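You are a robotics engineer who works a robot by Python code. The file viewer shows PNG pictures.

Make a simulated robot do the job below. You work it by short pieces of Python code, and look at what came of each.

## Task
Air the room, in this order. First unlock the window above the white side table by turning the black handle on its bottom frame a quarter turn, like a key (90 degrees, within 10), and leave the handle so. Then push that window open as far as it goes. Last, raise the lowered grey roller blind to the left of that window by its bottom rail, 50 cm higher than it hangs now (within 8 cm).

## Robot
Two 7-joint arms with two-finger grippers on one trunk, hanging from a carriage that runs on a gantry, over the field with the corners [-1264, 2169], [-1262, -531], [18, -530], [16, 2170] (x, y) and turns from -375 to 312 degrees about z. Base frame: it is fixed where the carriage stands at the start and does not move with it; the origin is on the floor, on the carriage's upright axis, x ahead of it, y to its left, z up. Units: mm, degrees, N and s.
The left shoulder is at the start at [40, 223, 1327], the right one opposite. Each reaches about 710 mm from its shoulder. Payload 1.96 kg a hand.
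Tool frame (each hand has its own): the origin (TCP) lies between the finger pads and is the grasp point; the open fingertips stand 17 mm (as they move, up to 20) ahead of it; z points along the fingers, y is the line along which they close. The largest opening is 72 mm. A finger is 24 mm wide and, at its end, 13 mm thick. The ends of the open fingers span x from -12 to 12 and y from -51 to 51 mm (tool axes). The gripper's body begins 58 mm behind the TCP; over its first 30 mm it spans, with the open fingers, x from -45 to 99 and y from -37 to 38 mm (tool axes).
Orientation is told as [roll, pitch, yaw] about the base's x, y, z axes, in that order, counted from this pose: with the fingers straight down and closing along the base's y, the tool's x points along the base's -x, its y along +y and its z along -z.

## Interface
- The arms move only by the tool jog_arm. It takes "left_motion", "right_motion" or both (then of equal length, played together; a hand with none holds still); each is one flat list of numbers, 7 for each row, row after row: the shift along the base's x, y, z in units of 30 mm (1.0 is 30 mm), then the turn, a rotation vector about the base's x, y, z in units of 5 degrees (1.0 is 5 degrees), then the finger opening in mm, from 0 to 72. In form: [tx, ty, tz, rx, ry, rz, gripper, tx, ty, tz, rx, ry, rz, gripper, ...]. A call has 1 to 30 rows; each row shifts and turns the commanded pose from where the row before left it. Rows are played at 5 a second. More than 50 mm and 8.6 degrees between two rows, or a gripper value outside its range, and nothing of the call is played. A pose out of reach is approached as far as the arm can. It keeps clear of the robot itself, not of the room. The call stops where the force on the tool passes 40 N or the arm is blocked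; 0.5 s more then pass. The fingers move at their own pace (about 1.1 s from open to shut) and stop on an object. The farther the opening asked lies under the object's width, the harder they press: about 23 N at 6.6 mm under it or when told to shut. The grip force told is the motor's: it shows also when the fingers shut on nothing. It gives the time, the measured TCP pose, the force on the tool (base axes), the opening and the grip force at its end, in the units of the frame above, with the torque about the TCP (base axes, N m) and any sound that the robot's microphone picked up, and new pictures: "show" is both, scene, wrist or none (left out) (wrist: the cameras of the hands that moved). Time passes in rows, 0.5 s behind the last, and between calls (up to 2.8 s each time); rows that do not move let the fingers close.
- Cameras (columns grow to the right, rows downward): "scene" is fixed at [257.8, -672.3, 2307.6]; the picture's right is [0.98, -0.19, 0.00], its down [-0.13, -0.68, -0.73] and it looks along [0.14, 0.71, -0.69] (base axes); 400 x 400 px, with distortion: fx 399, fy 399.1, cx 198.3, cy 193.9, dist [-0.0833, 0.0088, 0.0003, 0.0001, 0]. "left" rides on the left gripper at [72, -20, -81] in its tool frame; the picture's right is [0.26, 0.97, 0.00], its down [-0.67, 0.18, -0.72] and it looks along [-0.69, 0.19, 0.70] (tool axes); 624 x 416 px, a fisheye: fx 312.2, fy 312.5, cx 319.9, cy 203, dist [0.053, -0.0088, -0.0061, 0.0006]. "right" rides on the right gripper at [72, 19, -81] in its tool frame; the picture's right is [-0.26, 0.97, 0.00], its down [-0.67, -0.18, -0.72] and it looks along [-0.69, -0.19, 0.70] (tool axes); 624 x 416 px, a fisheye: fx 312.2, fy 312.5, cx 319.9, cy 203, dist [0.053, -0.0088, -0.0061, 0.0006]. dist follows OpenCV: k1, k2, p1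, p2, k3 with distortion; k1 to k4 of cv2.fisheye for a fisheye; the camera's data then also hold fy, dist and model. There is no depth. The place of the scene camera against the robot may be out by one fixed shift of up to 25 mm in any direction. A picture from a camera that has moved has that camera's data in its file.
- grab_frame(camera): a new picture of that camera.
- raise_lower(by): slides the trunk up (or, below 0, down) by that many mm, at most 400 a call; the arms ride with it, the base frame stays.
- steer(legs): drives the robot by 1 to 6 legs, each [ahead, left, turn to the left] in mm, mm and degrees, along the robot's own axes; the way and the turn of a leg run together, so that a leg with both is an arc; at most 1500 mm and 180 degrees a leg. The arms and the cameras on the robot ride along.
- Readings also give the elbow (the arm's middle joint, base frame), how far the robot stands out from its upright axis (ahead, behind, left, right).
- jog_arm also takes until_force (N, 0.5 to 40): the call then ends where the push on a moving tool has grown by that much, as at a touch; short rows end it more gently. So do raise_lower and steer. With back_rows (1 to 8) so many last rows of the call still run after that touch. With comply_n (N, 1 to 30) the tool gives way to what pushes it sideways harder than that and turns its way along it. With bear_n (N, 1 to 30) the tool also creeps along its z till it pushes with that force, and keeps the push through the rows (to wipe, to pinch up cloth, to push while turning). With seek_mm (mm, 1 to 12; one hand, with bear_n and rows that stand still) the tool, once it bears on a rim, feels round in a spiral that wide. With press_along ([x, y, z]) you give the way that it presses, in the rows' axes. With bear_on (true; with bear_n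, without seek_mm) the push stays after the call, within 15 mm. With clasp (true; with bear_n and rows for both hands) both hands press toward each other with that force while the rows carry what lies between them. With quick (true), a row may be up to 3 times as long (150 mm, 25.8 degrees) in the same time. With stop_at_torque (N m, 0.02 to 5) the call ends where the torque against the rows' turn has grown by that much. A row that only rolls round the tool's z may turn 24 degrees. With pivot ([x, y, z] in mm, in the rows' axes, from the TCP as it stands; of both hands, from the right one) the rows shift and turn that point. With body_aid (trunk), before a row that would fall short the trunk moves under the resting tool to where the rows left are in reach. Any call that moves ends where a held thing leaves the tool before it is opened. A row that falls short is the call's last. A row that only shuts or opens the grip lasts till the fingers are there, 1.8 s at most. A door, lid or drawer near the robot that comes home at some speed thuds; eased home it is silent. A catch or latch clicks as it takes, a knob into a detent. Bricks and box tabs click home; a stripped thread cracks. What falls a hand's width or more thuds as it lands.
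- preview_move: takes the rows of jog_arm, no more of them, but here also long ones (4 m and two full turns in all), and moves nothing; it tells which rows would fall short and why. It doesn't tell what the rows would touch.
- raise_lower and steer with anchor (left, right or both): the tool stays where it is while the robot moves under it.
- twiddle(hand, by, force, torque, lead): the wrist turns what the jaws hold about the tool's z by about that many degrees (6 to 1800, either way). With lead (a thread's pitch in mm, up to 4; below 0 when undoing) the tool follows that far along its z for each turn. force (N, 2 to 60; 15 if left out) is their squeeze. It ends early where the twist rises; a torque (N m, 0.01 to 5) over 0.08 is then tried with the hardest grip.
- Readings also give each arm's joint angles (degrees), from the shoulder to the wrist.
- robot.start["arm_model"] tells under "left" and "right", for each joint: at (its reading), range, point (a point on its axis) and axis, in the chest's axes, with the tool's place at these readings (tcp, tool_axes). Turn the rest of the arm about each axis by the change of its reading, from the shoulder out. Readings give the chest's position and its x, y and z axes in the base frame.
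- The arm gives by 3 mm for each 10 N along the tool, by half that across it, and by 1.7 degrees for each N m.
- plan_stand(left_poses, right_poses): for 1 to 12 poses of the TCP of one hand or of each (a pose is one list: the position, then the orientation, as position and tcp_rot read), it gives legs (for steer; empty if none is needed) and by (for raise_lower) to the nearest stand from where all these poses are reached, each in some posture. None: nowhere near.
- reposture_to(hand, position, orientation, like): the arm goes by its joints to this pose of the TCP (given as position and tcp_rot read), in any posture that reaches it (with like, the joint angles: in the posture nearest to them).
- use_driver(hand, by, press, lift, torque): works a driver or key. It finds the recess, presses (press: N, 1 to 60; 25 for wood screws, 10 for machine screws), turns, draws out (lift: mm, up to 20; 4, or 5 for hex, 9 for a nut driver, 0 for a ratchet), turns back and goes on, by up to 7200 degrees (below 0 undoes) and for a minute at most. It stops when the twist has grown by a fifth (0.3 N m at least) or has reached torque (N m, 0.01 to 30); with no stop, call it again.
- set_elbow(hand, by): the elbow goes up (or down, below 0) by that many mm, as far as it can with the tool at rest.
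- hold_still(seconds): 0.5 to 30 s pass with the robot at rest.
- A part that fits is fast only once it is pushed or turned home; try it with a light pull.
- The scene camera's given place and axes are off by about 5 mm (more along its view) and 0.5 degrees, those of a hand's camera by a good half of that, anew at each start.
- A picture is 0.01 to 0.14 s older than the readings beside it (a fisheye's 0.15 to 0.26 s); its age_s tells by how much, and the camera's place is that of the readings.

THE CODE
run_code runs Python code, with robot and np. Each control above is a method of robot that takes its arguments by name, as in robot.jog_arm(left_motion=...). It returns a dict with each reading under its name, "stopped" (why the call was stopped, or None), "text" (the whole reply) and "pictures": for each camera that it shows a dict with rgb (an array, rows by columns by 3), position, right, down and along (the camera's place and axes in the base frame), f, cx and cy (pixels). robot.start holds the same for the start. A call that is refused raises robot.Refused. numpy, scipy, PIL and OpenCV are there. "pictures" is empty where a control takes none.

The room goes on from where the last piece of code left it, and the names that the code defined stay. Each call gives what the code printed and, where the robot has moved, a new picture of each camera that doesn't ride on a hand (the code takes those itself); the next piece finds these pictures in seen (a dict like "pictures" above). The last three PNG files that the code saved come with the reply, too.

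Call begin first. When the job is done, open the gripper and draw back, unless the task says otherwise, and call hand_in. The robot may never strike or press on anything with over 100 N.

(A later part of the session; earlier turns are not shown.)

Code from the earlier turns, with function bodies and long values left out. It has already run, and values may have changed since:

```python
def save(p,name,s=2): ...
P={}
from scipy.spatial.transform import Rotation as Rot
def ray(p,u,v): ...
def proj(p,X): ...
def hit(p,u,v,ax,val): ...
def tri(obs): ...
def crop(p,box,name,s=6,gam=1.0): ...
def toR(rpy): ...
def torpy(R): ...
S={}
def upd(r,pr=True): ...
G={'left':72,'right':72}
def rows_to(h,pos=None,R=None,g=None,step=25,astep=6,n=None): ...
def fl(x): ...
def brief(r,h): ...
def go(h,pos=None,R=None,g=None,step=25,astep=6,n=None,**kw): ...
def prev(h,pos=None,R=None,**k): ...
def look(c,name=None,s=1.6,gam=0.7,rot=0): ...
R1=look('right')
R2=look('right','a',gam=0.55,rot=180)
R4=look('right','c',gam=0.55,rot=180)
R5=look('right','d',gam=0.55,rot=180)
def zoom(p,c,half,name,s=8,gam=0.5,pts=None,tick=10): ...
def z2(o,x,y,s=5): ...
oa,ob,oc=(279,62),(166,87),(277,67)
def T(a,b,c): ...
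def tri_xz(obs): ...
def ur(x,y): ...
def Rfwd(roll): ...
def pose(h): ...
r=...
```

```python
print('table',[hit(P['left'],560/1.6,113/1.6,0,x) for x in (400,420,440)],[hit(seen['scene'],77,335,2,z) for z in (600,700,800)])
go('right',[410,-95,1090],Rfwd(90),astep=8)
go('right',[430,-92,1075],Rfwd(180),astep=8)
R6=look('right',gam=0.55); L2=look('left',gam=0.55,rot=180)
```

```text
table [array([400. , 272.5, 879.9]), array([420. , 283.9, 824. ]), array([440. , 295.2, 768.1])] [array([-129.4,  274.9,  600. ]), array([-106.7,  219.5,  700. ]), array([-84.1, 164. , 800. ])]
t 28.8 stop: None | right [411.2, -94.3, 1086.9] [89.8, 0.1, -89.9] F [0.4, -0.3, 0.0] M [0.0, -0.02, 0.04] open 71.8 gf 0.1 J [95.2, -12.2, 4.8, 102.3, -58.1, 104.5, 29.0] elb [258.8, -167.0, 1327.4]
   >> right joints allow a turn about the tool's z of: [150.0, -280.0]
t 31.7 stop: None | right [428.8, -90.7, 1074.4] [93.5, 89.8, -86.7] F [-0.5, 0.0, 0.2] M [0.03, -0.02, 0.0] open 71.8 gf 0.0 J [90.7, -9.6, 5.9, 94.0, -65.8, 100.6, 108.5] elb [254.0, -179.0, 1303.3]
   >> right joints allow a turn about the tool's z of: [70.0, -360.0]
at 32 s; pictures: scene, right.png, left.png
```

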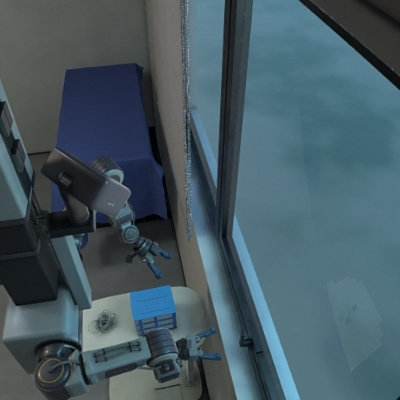

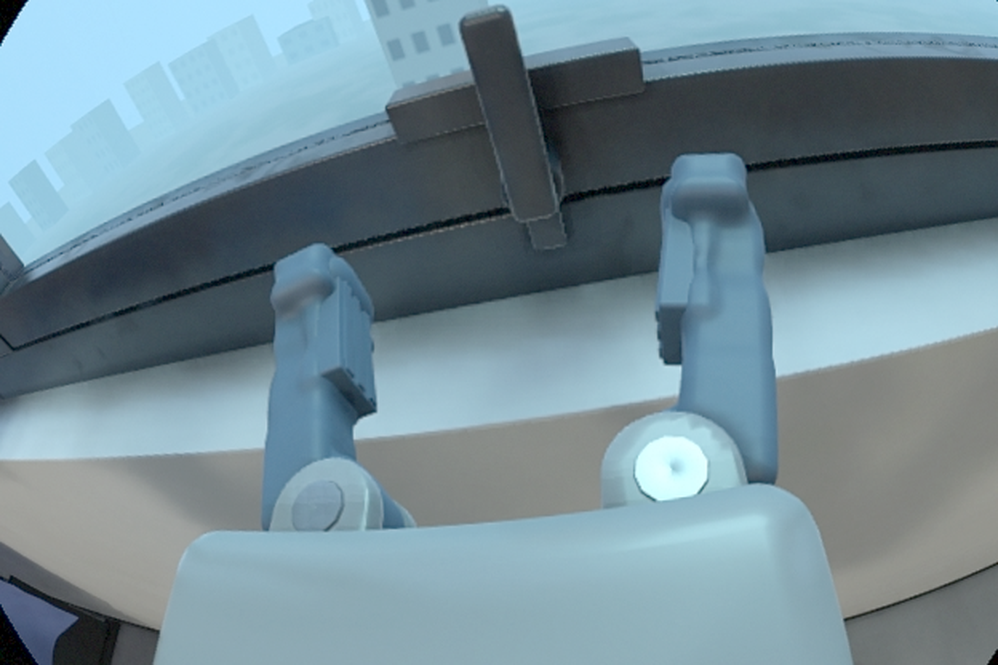

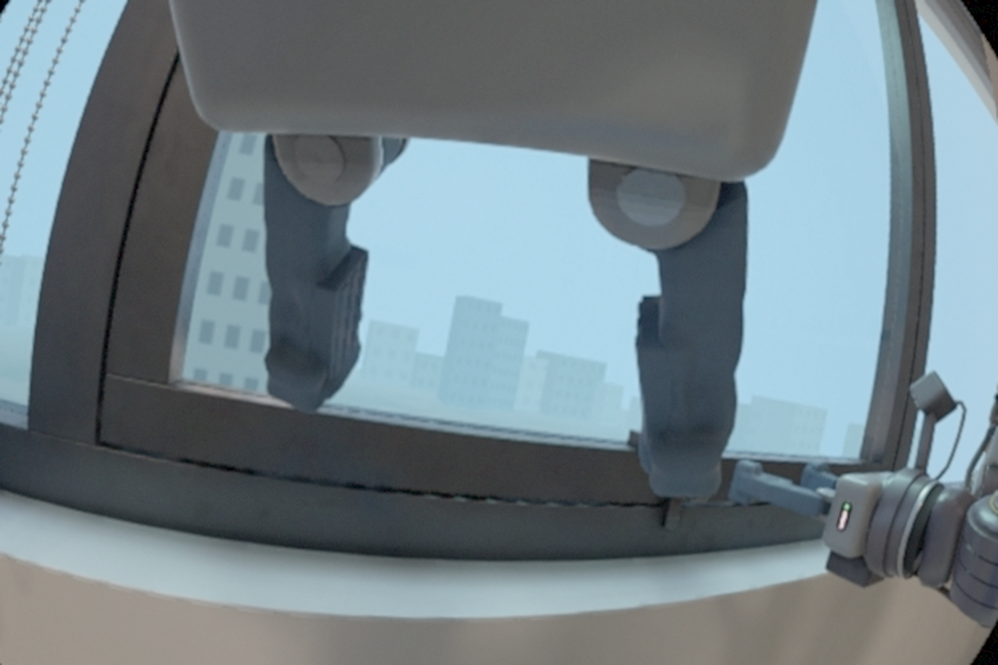

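```python
print(proj(R6,[[517,-92,1113],[517,-92,1030],[547,-92,992]])*1.6)
print('top',tri([(R2,*z2(oa,497,778)),(R4,*z2(ob,478,750)),(R5,*z2(oc,490,738)),(R6,486/1.6,15/1.6)]))
print('bot',tri([(R2,*z2(oa,393,228)),(R4,*z2(ob,395,268)),(R5,*z2(oc,405,260)),(R6,535/1.6,220/1.6)]))
print('bot',hit(R6,535/1.6,220/1.6,0,517),'top',hit(R6,486/1.6,15/1.6,0,517))
print('sill edge',tri_xz([(P['right'],500/1.6,420/1.6),(R2,*ur(540,662)),(R1,560/1.6,124/1.6),(R6,520/1.6,423/1.6)]))
go('left',[400,130,1110],toR([0,-45,-62]))
go('right',[480,-92,1072],Rfwd(180),g=50)
R7=look('right',gam=0.55); L3=look('left',gam=0.55,rot=180)
```

```text
[[485.5  31. ]
 [543.6 231. ]
 [557.  257. ]]
top (array([ 519.4,  -92.8, 1114.5]), [2.5, 0.8, 0.9, 3.2])
bot (array([ 518.5,  -91. , 1031.3]), [2.4, 1.5, 1.0, 3.6])
bot [ 517.   -89.8 1036.1] top [ 517.   -93.6 1118.1]
sill edge (array([469.1, 962.7]), [2.1, 4.0, 3.6, 2.8])
t 33.5 stop: None | left [399.2, 126.8, 1110.8] [0.2, -44.8, -62.0] F [-0.4, -0.4, -0.7] M [0.03, 0.04, -0.04] open 71.6 gf 0.0 J [128.2, 7.6, -6.8, 107.4, -42.7, -2.2, -63.0] elb [219.3, 259.7, 1462.9]
   >> left joints allow a turn about the tool's z of: [120.0, -260.0]
t 34.7 stop: None | right [479.5, -91.8, 1071.9] [-105.0, 89.7, 75.0] F [-0.3, 0.4, 0.5] M [0.01, -0.01, 0.05] open 50.2 gf 0.0 J [83.9, 4.1, 22.6, 81.9, -58.1, 82.4, 100.1] elb [259.7, -231.9, 1273.2]
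   >> right joints allow a turn about the tool's z of: [170.0, -360.0]
at 35 s; pictures: scene, right.png, left.png
```

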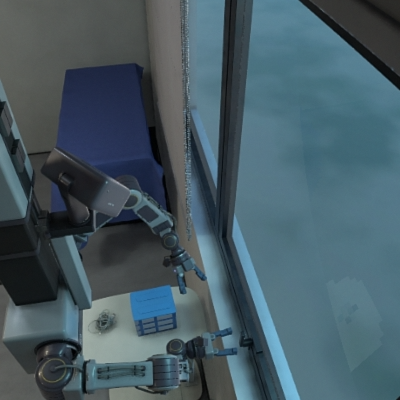

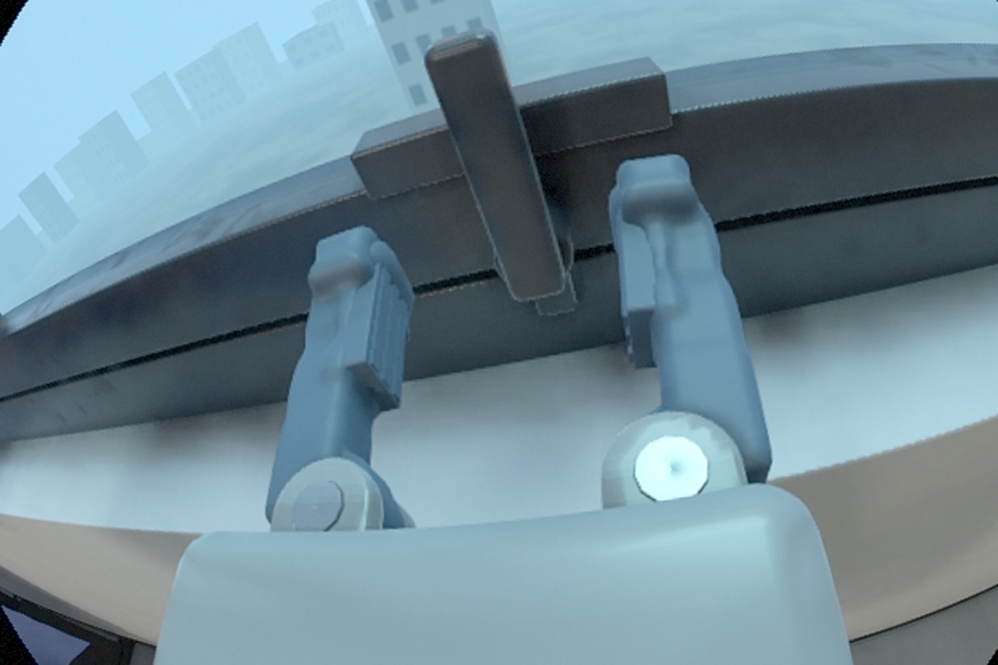

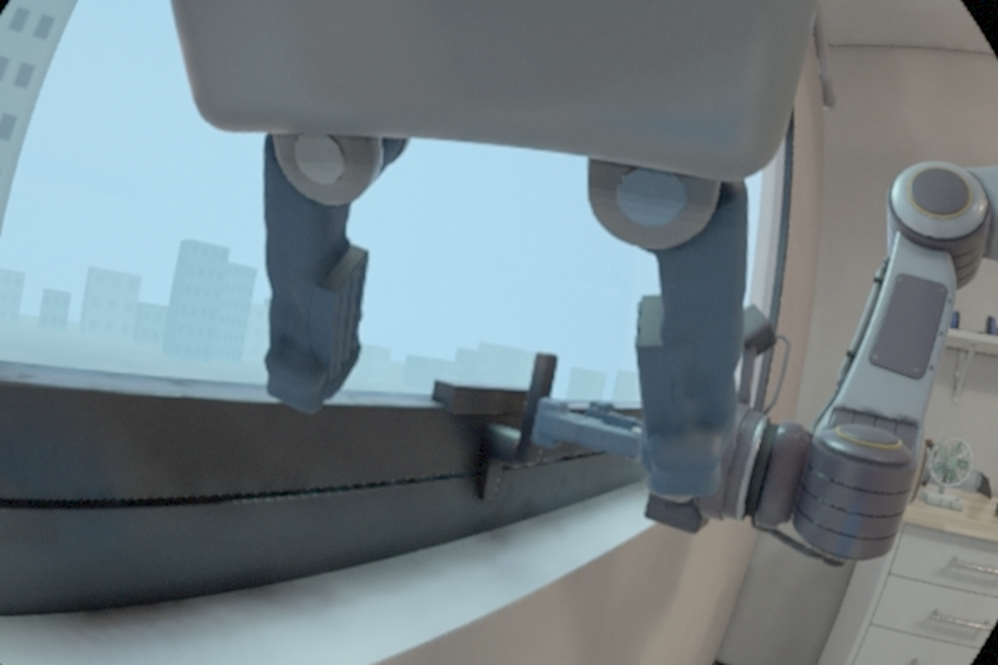

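```python
go('right',[522,-91.5,1070],Rfwd(180),step=6,until_force=5)
r=upd(robot.jog_arm(right_motion=[0,0,0,0,0,0,26]*2),False);brief(r,'right')
R8=look('right','a',gam=0.55)
G['right']=0
r=upd(robot.jog_arm(right_motion=[0,0,0,0,0,0,0]*4),False);brief(r,'right')
R9=look('right',gam=0.55); L4=look('left',gam=0.55,rot=180)
```

```text
t 36.9 stop: None | right [523.7, -92.1, 1071.3] [95.5, 89.6, -84.5] F [-0.2, -0.1, -0.2] M [-0.01, -0.01, -0.03] open 50.2 gf 0.0 J [78.5, 9.1, 36.2, 71.2, -44.7, 69.5, 102.1] elb [247.3, -247.2, 1254.7]
   >> right joints allow a turn about the tool's z of: [160.0, -360.0]
t 37.8 stop: None | right [523.6, -92.1, 1071.3] [94.1, 89.7, -85.8] F [0.4, -0.5, -0.1] M [-0.02, 0.04, 0.03] open 26.1 gf 0.1 J [78.5, 9.1, 36.2, 71.2, -44.6, 69.5, 102.1] elb [247.3, -247.2, 1254.7]
   >> right joints allow a turn about the tool's z of: [160.0, -360.0]
t 39.7 stop: None | right [523.9, -92.6, 1071.3] [144.5, 90.0, -35.6] F [0.7, -2.0, -0.4] M [0.16, -0.11, -0.01] open 12.7 gf 23.5 J [78.4, 9.1, 36.3, 71.1, -44.7, 69.5, 102.2] elb [248.3, -248.9, 1251.6]
   >> right joints allow a turn about the tool's z of: [160.0, -360.0]
at 40 s; pictures: scene, a.png, right.png, left.png
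```

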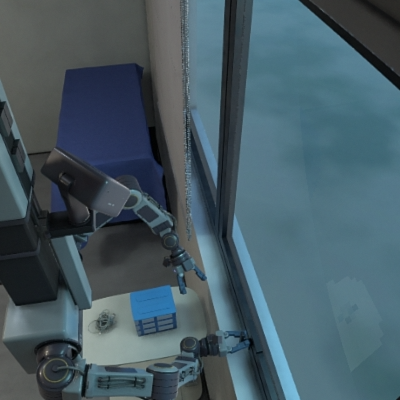

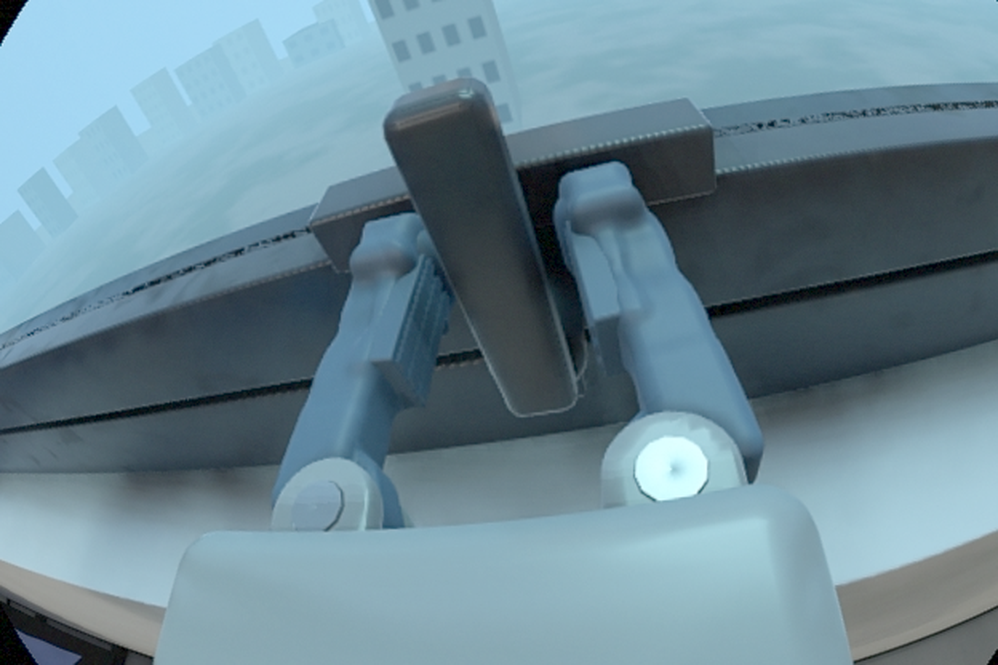

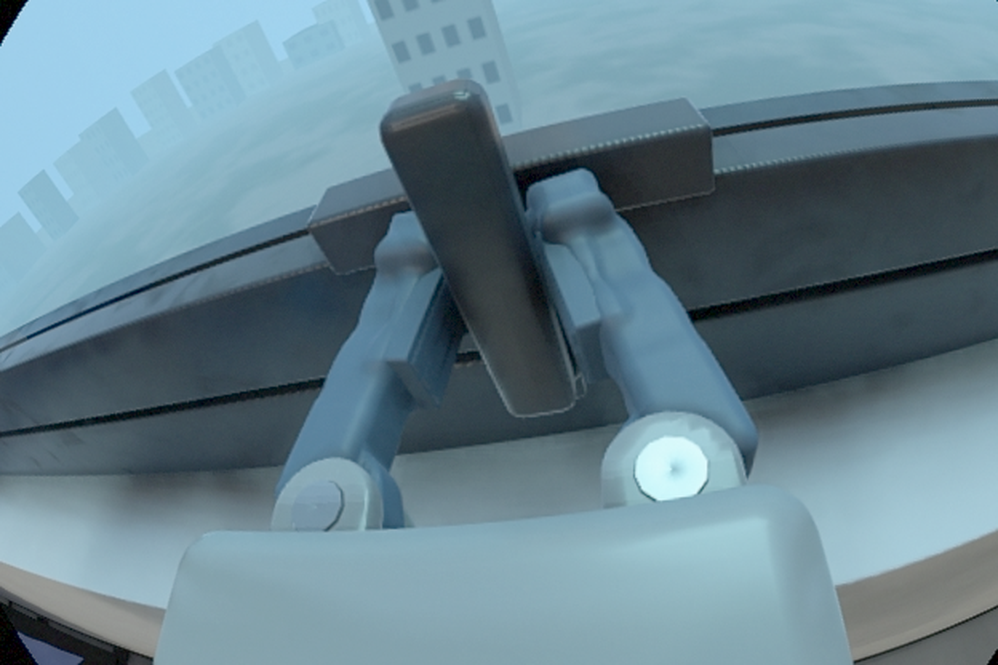

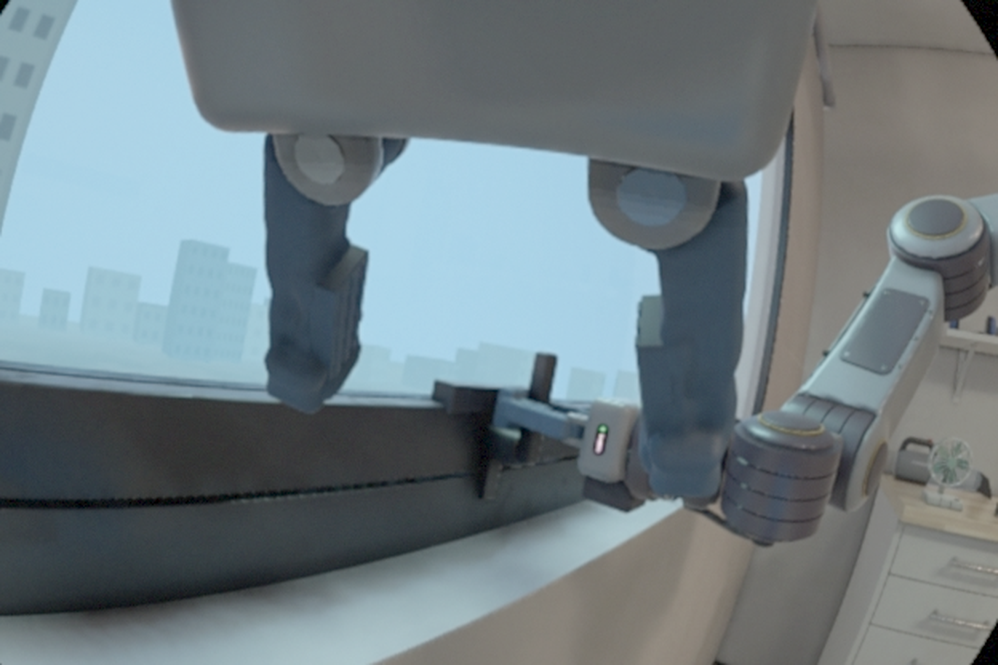

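```python
HUB=np.array([524,-92.3,1040.])
def roll_now():
    p,R=pose('right'); x=R[:,0]; return np.degrees(np.arctan2(-x[1],x[2]))
def turn(deg,per=1.0,**kw):
    n=int(np.ceil(abs(deg)/per)); p,R=pose('right'); pv=HUB-p; pv[0]=0
    r=robot.jog_arm(right_motion=fl([0,0,0,deg/n/5,0,0,0]*n),pivot=fl(pv),**kw); upd(r,False); brief(r,'right'); print('roll',round(roll_now(),1)); return r
turn(3,0.5,stop_at_torque=0.4)
```

```text
t 41.1 stop: stopped in row 4 (right hand): the torque grew by the amount asked; the commanded pose is now the measured one | right [524.9, -93.0, 1071.5] [-58.5, 89.5, 121.6] F [0.1, -1.6, 0.3] M [0.07, -0.04, 0.02] open 12.7 gf 22.8 J [78.4, 9.4, 36.7, 71.3, -44.6, 69.2, 102.3] elb [247.9, -249.5, 1249.0]
   >> right joints allow a turn about the tool's z of: [160.0, -360.0]
   >> stopped in row 4 (right hand): the torque grew by the amount asked; the commanded pose is now the measured one
roll 0.4
at 41 s; pictures: scene
```

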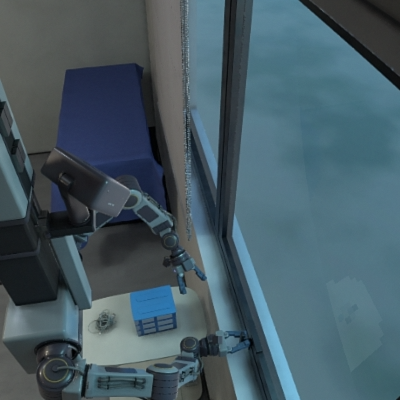

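```python
turn(-5,0.5,stop_at_torque=0.4)
```

```text
t 42.3 stop: stopped in row 4 (right hand): the torque grew by the amount asked; the commanded pose is now the measured one | right [525.0, -92.9, 1071.5] [14.4, 90.0, -165.5] F [0.7, -0.6, 0.1] M [0.03, 0.0, 0.05] open 12.7 gf 22.8 J [78.5, 9.3, 36.5, 71.3, -44.6, 69.2, 102.1] elb [253.1, -249.5, 1252.5]
   >> right joints allow a turn about the tool's z of: [160.0, -360.0]
   >> stopped in row 4 (right hand): the torque grew by the amount asked; the commanded pose is now the measured one
roll -0.0
at 42 s; pictures: scene
```

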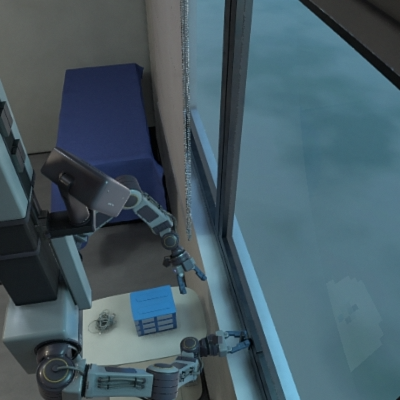

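```python
def hubtq():
    p,R=pose('right'); F=np.array(S['right_force']); M=np.array(S['right_moment'])
    return M[0]+np.cross((p-HUB)/1000,F)[0]
def step(deg):
    p,R=pose('right'); pv=HUB-p; pv[0]=0
    r=robot.jog_arm(right_motion=fl([0,0,0,deg/2/5,0,0,0]*2+[0,0,0,0,0,0,0]*2),pivot=fl(pv)); upd(r,False)
    print('step',deg,'roll',round(roll_now(),1),'F',r['right_force'],'M',r['right_moment'],'hubT',round(hubtq(),2),'open',r['right_opening'],r['right_position'],r['stopped'],[l for l in r['text'].split('\n') if 'sound' in l or 'hear' in l])
for i in range(4):
    step(-1)
    if abs(hubtq())>0.7: break
```

```text
step -1 roll -0.1 F [1.8, -2.7, 0.0] M [0.49, 0.03, -0.03] hubT 0.58 open 12.7 [525.0, -92.8, 1071.5] None []
step -1 roll -1.0 F [2.3, -2.4, -0.3] M [0.6, 0.04, -0.05] hubT 0.68 open 12.7 [525.0, -92.8, 1071.4] None []
step -1 roll -2.0 F [1.7, -4.9, 0.9] M [0.63, 0.03, -0.04] hubT 0.78 open 13.2 [525.1, -92.8, 1071.3] None []
at 45 s; pictures: scene
```

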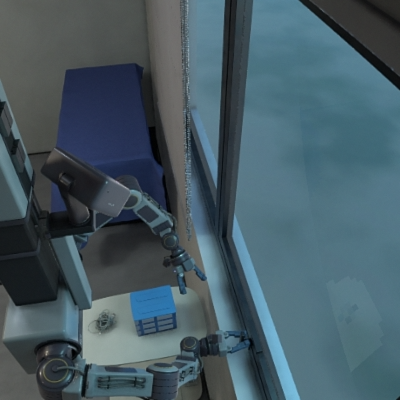

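```python
step(3)
for i in range(5):
    step(1)
    if abs(hubtq())>0.8: break
```

```text
step 3 roll -0.0 F [1.7, 0.0, -0.2] M [0.04, 0.1, 0.07] hubT 0.04 open 12.9 [525.3, -92.9, 1071.4] None []
step 1 roll 0.3 F [3.8, 0.2, -0.4] M [-0.36, 0.1, -0.1] hubT -0.37 open 12.9 [525.3, -92.9, 1071.4] None []
step 1 roll 1.3 F [4.0, 0.3, -0.3] M [-0.29, -0.12, 0.05] hubT -0.3 open 12.9 [525.3, -93.5, 1071.4] None []
step 1 roll 2.3 F [2.5, 0.4, -0.1] M [-0.33, 0.11, -0.06] hubT -0.34 open 12.7 [525.9, -94.9, 1071.0] None []
step 1 roll 3.5 F [0.8, 1.6, 0.2] M [-0.3, 0.01, -0.04] hubT -0.35 open 12.6 [523.7, -94.9, 1070.7] None []
step 1 roll 4.4 F [-0.3, 2.3, 0.6] M [-0.26, 0.04, 0.01] hubT -0.33 open 12.4 [524.2, -96.6, 1071.0] None []
at 51 s; pictures: scene
```

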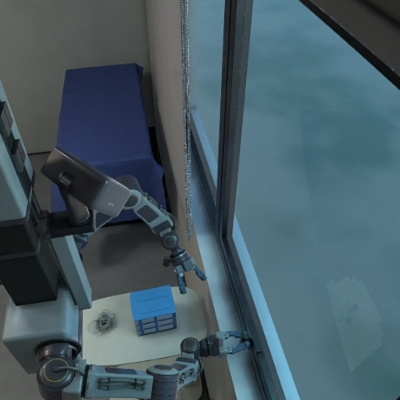

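```python
def stepn(deg,per=2):
    n=int(np.ceil(abs(deg)/per))
    p,R=pose('right'); pv=HUB-p; pv[0]=0
    r=robot.jog_arm(right_motion=fl([0,0,0,deg/n/5,0,0,0]*n+[0,0,0,0,0,0,0]*2),pivot=fl(pv)); upd(r,False)
    print('step',round(deg,1),'roll',round(roll_now(),1),'hubT',round(hubtq(),2)); brief(r,'right'); return r
for i in range(4):
    r=stepn(10)
    if r['stopped'] or abs(hubtq())>0.7 or np.linalg.norm(r['right_force'])>10: break
R10=look('right',gam=0.55); L5=look('left',gam=0.55,rot=180)
```

```text
step 10 roll 14.6 hubT -0.41
t 52.5 stop: None | right [523.9, -100.8, 1069.4] [-90.3, 75.4, 89.9] F [-0.1, 4.7, 3.7] M [-0.24, -0.07, 0.01] open 12.4 gf 22.9 J [75.5, 11.6, 39.6, 70.1, -50.2, 66.0, 109.4] elb [242.6, -260.2, 1239.2]
   >> right joints allow a turn about the tool's z of: [150.0, -360.0]
step 10 roll 24.6 hubT -0.37
t 54.0 stop: None | right [523.9, -105.2, 1069.3] [-89.7, 65.4, 90.3] F [-2.2, 3.5, 4.4] M [-0.21, 0.09, 0.04] open 12.4 gf 23.4 J [73.4, 13.2, 42.6, 69.4, -52.6, 63.3, 115.0] elb [239.3, -263.9, 1230.2]
   >> right joints allow a turn about the tool's z of: [130.0, -360.0]
step 10 roll 34.7 hubT -0.33
t 55.5 stop: None | right [526.0, -109.9, 1065.1] [-90.0, 55.3, 90.2] F [1.3, 6.1, 1.1] M [-0.16, -0.01, 0.02] open 12.4 gf 22.9 J [71.0, 14.6, 45.5, 68.6, -55.0, 60.5, 121.1] elb [238.8, -270.8, 1221.9]
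   >> right joints allow a turn about the tool's z of: [120.0, -360.0]
step 10 roll 44.6 hubT -0.34
t 57.0 stop: None | right [525.2, -114.5, 1062.3] [-90.0, 45.4, 90.3] F [0.0, 4.3, 2.3] M [-0.19, 0.13, 0.1] open 12.4 gf 23.6 J [68.4, 15.7, 48.7, 67.5, -56.4, 57.4, 127.8] elb [231.0, -276.2, 1213.6]
   >> right joints allow a turn about the tool's z of: [110.0, -360.0]
at 57 s; pictures: scene, right.png, left.png
```

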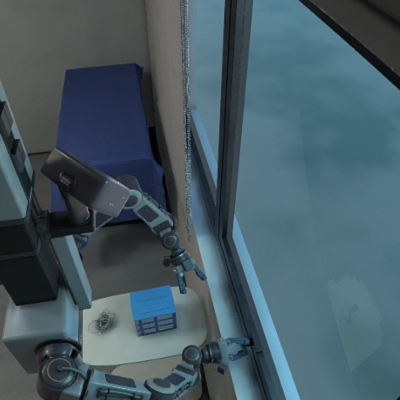

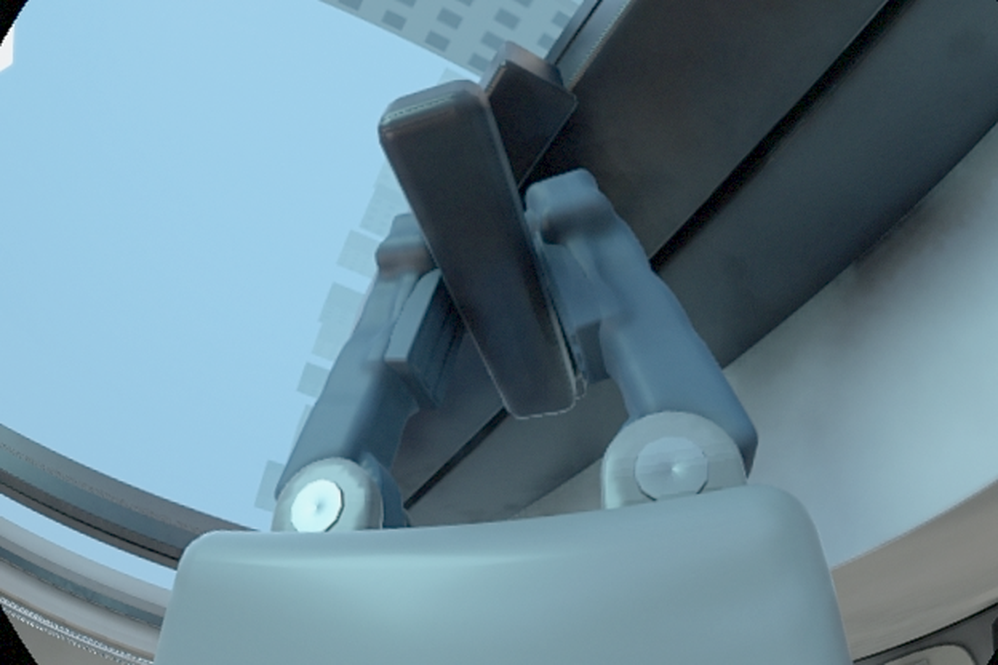

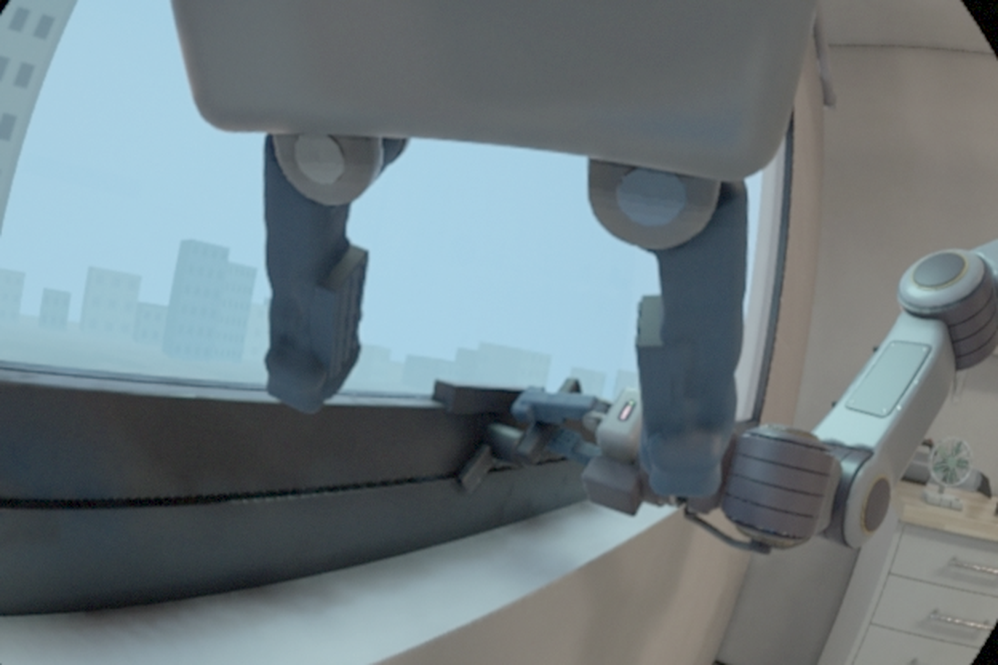

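```python
for i in range(8):
    rem=90-roll_now()
    if rem<0.7: break
    r=stepn(min(10 if rem>14 else 4,rem))
    if r['stopped'] or abs(hubtq())>0.6 or np.linalg.norm(r['right_force'])>12: break
R11=look('right',gam=0.55); L6=look('left',gam=0.55,rot=180)
```

```text
step 10 roll 54.8 hubT -0.27
t 58.5 stop: None | right [525.2, -117.7, 1057.2] [-90.0, 35.2, 90.3] F [0.7, 3.9, 2.1] M [-0.15, 0.01, 0.09] open 12.4 gf 22.7 J [65.8, 16.6, 52.1, 66.3, -57.4, 54.4, 135.0] elb [226.0, -277.9, 1205.7]
   >> right joints allow a turn about the tool's z of: [100.0, -360.0]
step 10 roll 64.6 hubT -0.36
t 60.0 stop: None | right [524.9, -120.9, 1054.1] [-90.4, 25.4, 90.2] F [-0.7, 3.2, 5.5] M [-0.16, 0.01, 0.0] open 12.4 gf 23.4 J [63.1, 17.0, 55.4, 64.7, -58.1, 51.5, 142.3] elb [221.6, -275.5, 1197.1]
   >> right joints allow a turn about the tool's z of: [90.0, -360.0]
step 10 roll 74.4 hubT -0.34
t 61.5 stop: None | right [525.0, -123.3, 1048.4] [-90.3, 15.6, 90.2] F [2.0, 2.7, 4.0] M [-0.19, 0.06, 0.0] open 12.4 gf 23.6 J [60.4, 17.3, 58.9, 63.3, -58.4, 48.6, 150.2] elb [214.6, -280.2, 1186.0]
   >> right joints allow a turn about the tool's z of: [80.0, -360.0]
step 10 roll 84.6 hubT -0.31
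t 63.0 stop: None | right [524.8, -124.9, 1043.1] [-90.1, 5.4, 90.2] F [2.5, 3.6, 3.6] M [-0.18, 0.1, 0.19] open 12.4 gf 23.0 J [56.4, 17.5, 65.1, 61.6, -58.4, 44.1, 156.2] elb [205.9, -275.6, 1175.2]
   >> right joints allow a turn about the tool's z of: [70.0, -360.0]
step 4 roll 88.7 hubT -0.35
t 63.9 stop: None | right [524.9, -124.3, 1040.0] [-90.2, 1.3, 90.3] F [2.6, 4.3, 5.4] M [-0.18, 0.0, 0.0] open 12.4 gf 23.1 J [55.3, 17.3, 66.5, 60.8, -58.4, 42.8, 159.5] elb [203.0, -278.0, 1172.9]
   >> right joints allow a turn about the tool's z of: [70.0, -360.0]
step 1.3 roll 89.7 hubT -0.34
t 64.6 stop: None | right [525.0, -124.3, 1039.5] [-90.2, 0.3, 90.2] F [1.2, 2.1, 4.0] M [-0.21, -0.11, -0.04] open 12.4 gf 22.8 J [53.9, 17.4, 69.4, 60.8, -58.2, 41.1, 158.5] elb [201.3, -276.8, 1164.5]
   >> right joints allow a turn about the tool's z of: [60.0, -360.0]
at 65 s; pictures: scene, right.png, left.png
```

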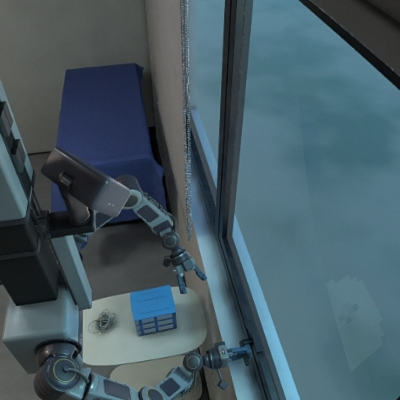

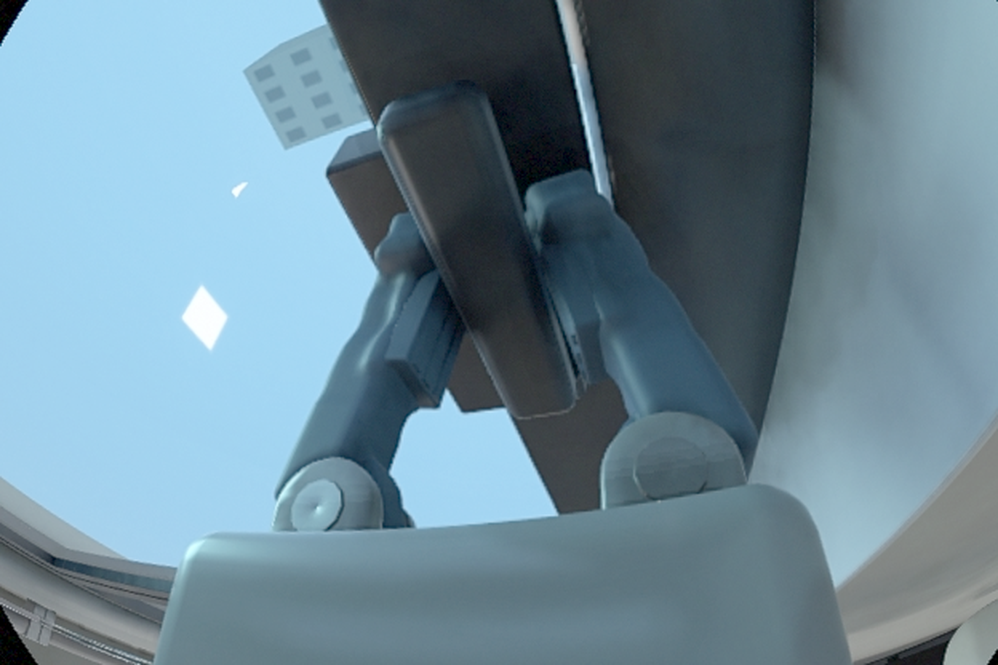

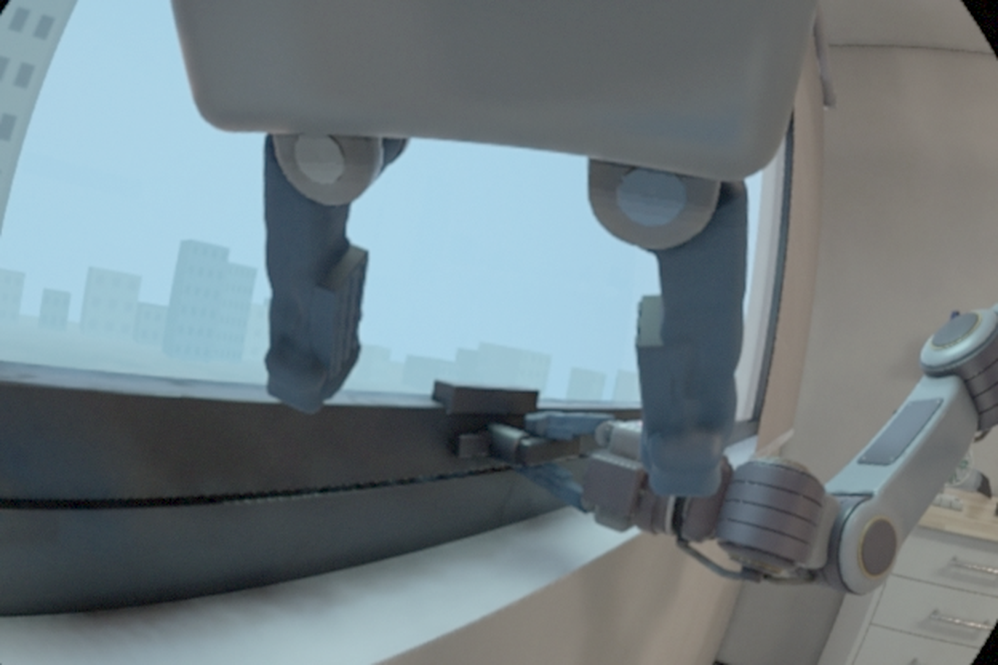

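```python
G['right']=45
r=upd(robot.jog_arm(right_motion=[0,0,0,0,0,0,45]*4),False);brief(r,'right')
p,R=pose('right')
go('right',p+[-90,0,0],step=12)
R12=look('right',gam=0.55,rot=-90); L7=look('left',gam=0.55,rot=180)
```

```text
t 66.6 stop: None | right [524.5, -124.8, 1039.5] [-90.2, 0.3, 90.2] F [-0.5, 0.6, 0.8] M [-0.01, -0.03, 0.02] open 45.0 gf 0.1 J [54.0, 17.5, 69.4, 60.9, -58.2, 41.0, 158.5] elb [199.7, -274.8, 1166.4]
   >> right joints allow a turn about the tool's z of: [60.0, -360.0]
t 69.5 stop: None | right [435.9, -124.3, 1038.2] [-90.2, -0.2, 90.3] F [0.9, 0.6, -0.2] M [0.03, 0.0, 0.02] open 45.0 gf 0.1 J [46.0, 22.8, 67.5, 81.2, -82.6, 40.6, 133.2] elb [172.0, -298.6, 1143.2]
   >> right joints allow a turn about the tool's z of: [70.0, -300.0]
at 70 s; pictures: scene, right.png, left.png
```

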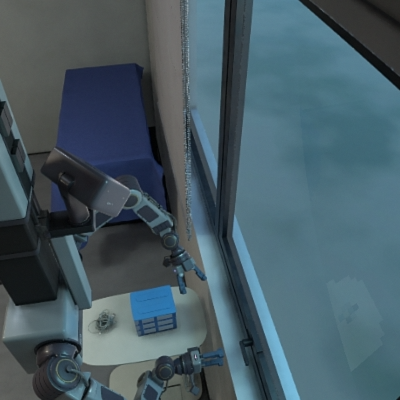

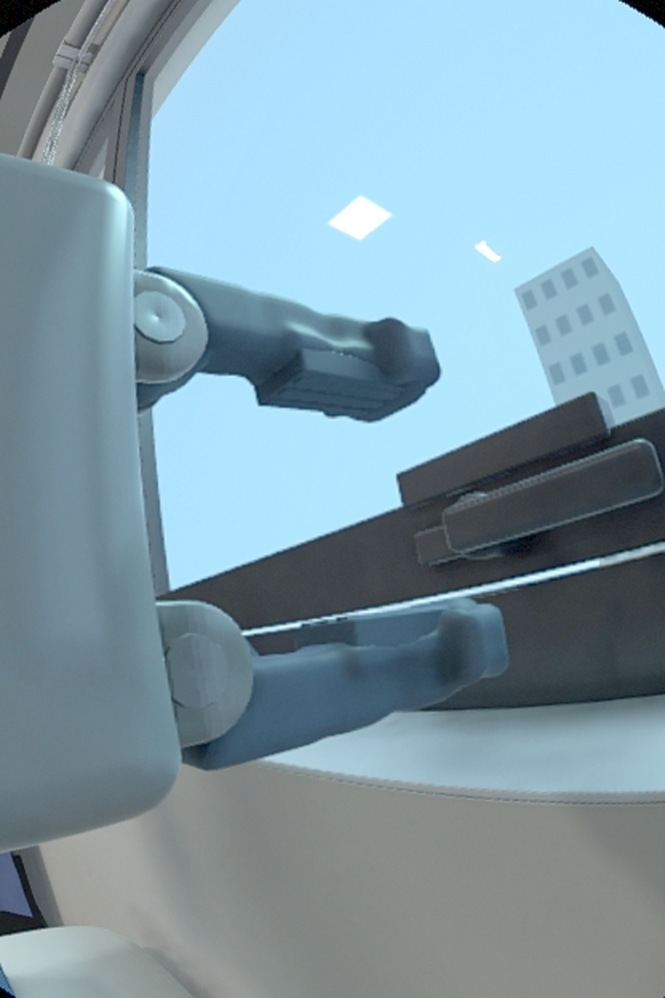

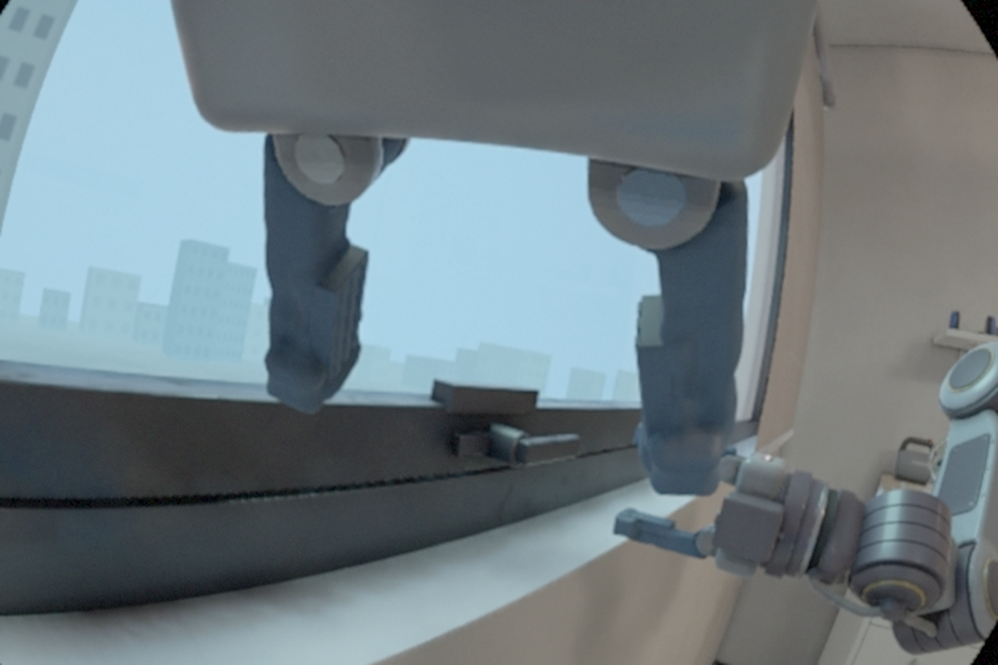

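```python
def r90(x,y): return (y/1.6-.5, 416-x/1.6-.5)
a=hit(R12,*r90(447,530),0,520); b=hit(R12,*r90(658,466),0,520); print(a,b,np.degrees(np.arctan2(a[1]-b[1],b[2]-a[2])))
print('gap',hit(R12,*r90(400,600),0,556),hit(R12,*r90(650,552),0,556),'rail top',hit(R12,*r90(300,545),0,556),'pad',hit(R12,*r90(398,475),0,553),hit(R12,*r90(402,507),0,553))
go('left',[330,200,1300],toR([0,-85,-25]))
L8=look('left',gam=0.6,rot=180)
```

```text
[ 520.   -86.7 1040.9] [ 520.  -170.2 1039.9] 90.65717138131609
gap [ 556.   -25.6 1017.8] [ 556.  -153.1 1014.3] rail top [ 556.    46.2 1063.5] pad [ 553.   -43.4 1080. ] [ 553.   -41.6 1063.5]
t 71.7 stop: None | left [347.7, 183.0, 1253.9] [9.0, -74.7, -42.8] F [0.1, -0.2, -0.5] M [0.01, 0.0, 0.0] open 71.6 gf 0.0 J [145.3, 11.2, -31.5, 143.9, -82.4, 23.6, -84.6] elb [166.0, 288.8, 1519.2]
   >> left hand out of reach, approached as far as the arm can: row 8 (row 8: joint 4, 5 at its end (1 is at the shoulder); short by 11.0 mm and 3.0 degrees)
   >> left joints allow a turn about the tool's z of: [80.0, -250.0]
at 72 s; pictures: scene, left.png
```

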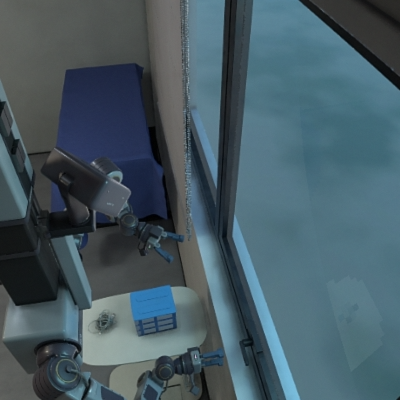

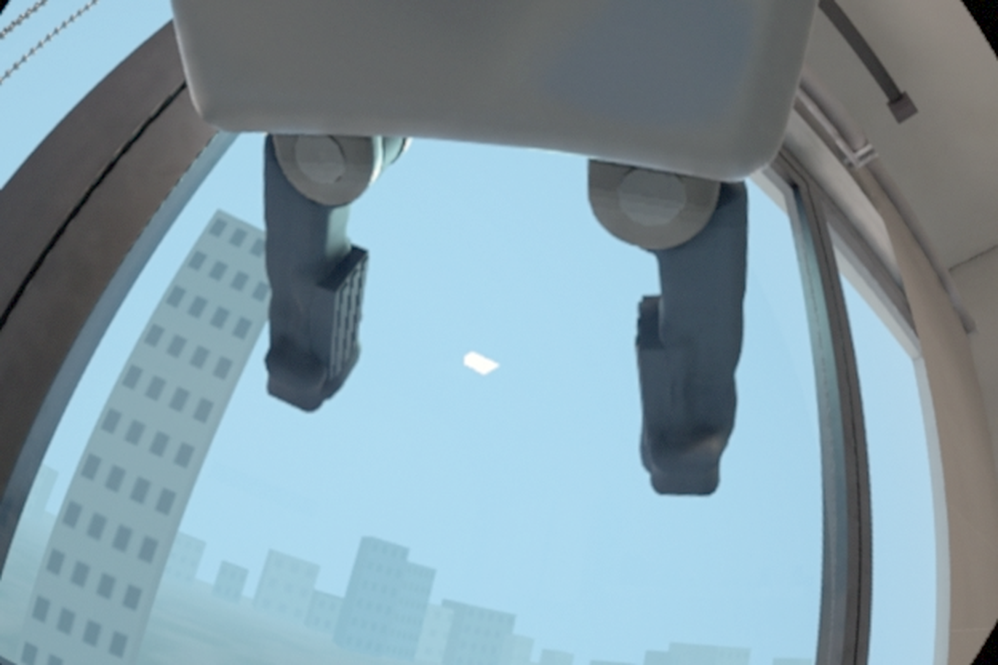

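```python
print('top corner',hit(L8,*ur(797,185),0,556),hit(R12,*r90(140,75),0,556))
go('left',[380,200,1130],toR([0,-45,-55]))
go('right',[440,-100,1090],Rfwd(225),g=0,astep=8)
go('right',[450,-70,1090],Rfwd(165),astep=8)
go('right',[470,-58,1073],Rfwd(90),astep=8)
R13=look('right',gam=0.55,rot=90); L9=look('left',gam=0.55,rot=180)
```

```text
top corner [ 556.  -527.3 2087.8] [ 556.   319.8 2037.2]
t 73.6 stop: None | left [381.2, 198.3, 1130.5] [-0.1, -45.6, -55.1] F [0.2, 0.1, 0.0] M [0.01, 0.0, -0.07] open 71.6 gf 0.0 J [130.9, 5.0, -26.7, 113.3, -60.0, -0.1, -63.3] elb [213.2, 257.1, 1473.0]
   >> left joints allow a turn about the tool's z of: [110.0, -250.0]
t 75.4 stop: None | right [439.3, -99.9, 1089.0] [-89.8, 44.8, 90.2] F [-0.2, -0.7, 0.3] M [-0.02, 0.02, 0.01] open 0.1 gf 22.5 J [40.5, 23.3, 85.9, 93.9, -77.9, 37.5, 70.1] elb [158.7, -300.4, 1133.0]
   >> right joints allow a turn about the tool's z of: [130.0, -240.0]
t 77.7 stop: None | right [449.1, -72.1, 1091.2] [90.8, 75.1, -89.2] F [0.0, 0.4, 0.8] M [0.0, 0.01, 0.0] open 0.1 gf 21.6 J [39.0, 16.6, 90.1, 87.7, -75.1, 36.2, 8.8] elb [162.2, -271.5, 1127.0]
   >> right joints allow a turn about the tool's z of: [190.0, -190.0]
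t 80.2 stop: None | right [471.8, -56.8, 1073.0] [90.2, 0.0, -90.0] F [-0.5, 0.0, -0.7] M [0.0, 0.0, -0.01] open 0.1 gf 22.1 J [48.3, 11.7, 76.5, 74.2, -74.2, 44.8, -50.1] elb [191.6, -250.0, 1146.8]
   >> right joints allow a turn about the tool's z of: [260.0, -310.0]
at 80 s; pictures: scene, right.png, left.png
```

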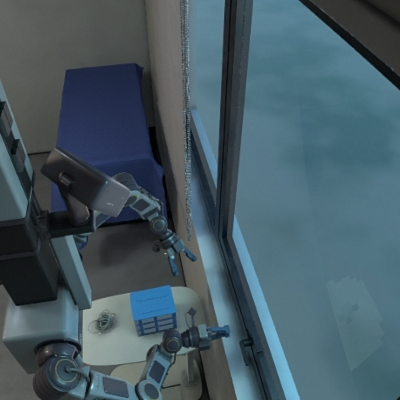

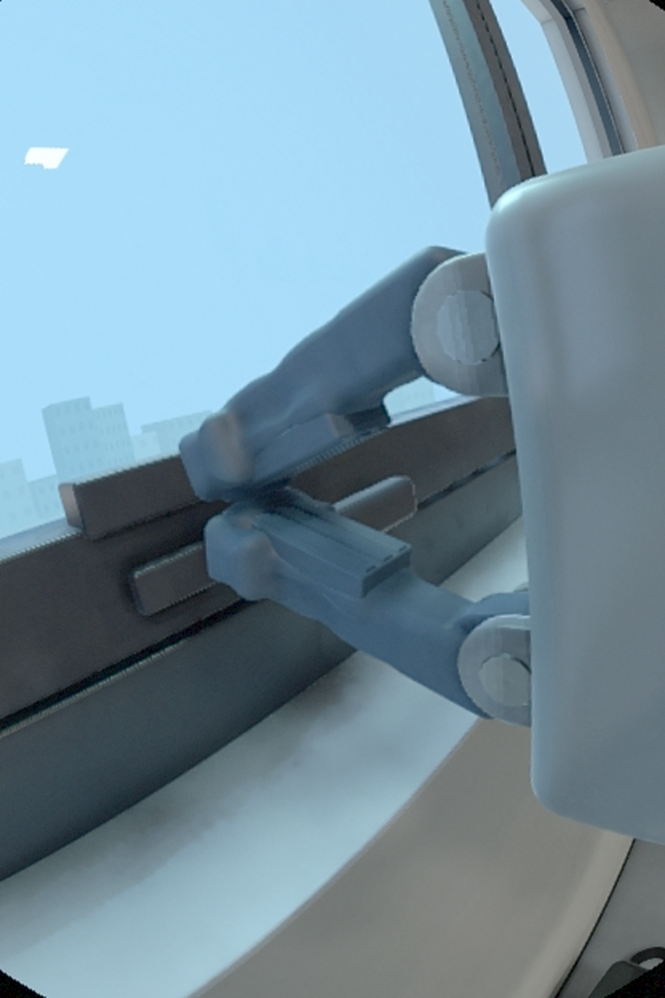

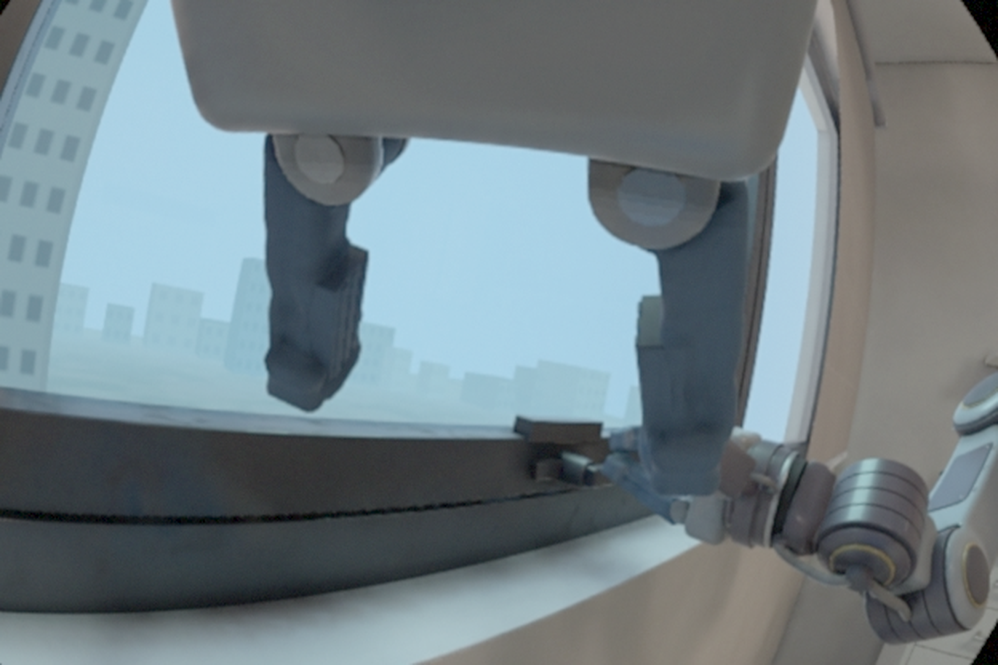

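```python
p,R=pose('left'); go('left',p+[-30,0,0])
r=upd(robot.steer(legs=[[45,0,0]],anchor='right'),False); brief(r,'right'); print(r['robot x, y, heading'])
go('right',[550,-56,1073],Rfwd(90),step=4,until_force=3)
R14=look('right',gam=0.55,rot=90); L10=look('left',gam=0.55,rot=180)
```

```text
t 81.1 stop: None | left [350.7, 198.4, 1128.1] [0.1, -45.6, -55.1] F [0.8, 0.5, -0.4] M [-0.03, 0.0, 0.01] open 71.6 gf 0.0 J [132.7, 5.2, -28.8, 121.4, -61.3, 1.8, -69.9] elb [205.6, 260.1, 1484.8]
   >> left joints allow a turn about the tool's z of: [100.0, -250.0]
t 82.8 stop: None | right [472.1, -57.1, 1072.5] [89.9, -0.2, -90.0] F [-0.1, -0.1, 0.2] M [0.01, 0.02, -0.01] open 0.1 gf 22.2 J [40.5, 13.0, 80.4, 84.3, -83.8, 38.9, -65.8] elb [210.1, -256.0, 1124.6]
[6.0, 0.8, -0.2]
t 87.2 stop: stopped in row 20 (right hand): the force on the tool changed by as much as was asked; the commanded pose now lies on the row's line, as far along as the tool got | right [538.6, -54.9, 1073.2] [90.0, -0.2, -90.0] F [0.4, -0.1, 1.7] M [-0.02, 0.01, 0.0] open 0.1 gf 22.2 J [41.3, 9.7, 92.8, 69.9, -63.8, 34.0, -53.2] elb [219.1, -240.5, 1130.7]
   >> right joints allow a turn about the tool's z of: [260.0, -300.0]
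   >> stopped in row 20 (right hand): the force on the tool changed by as much as was asked; the commanded pose now lies on the row's line, as far along as the tool got
at 87 s; pictures: scene, right.png, left.png
```

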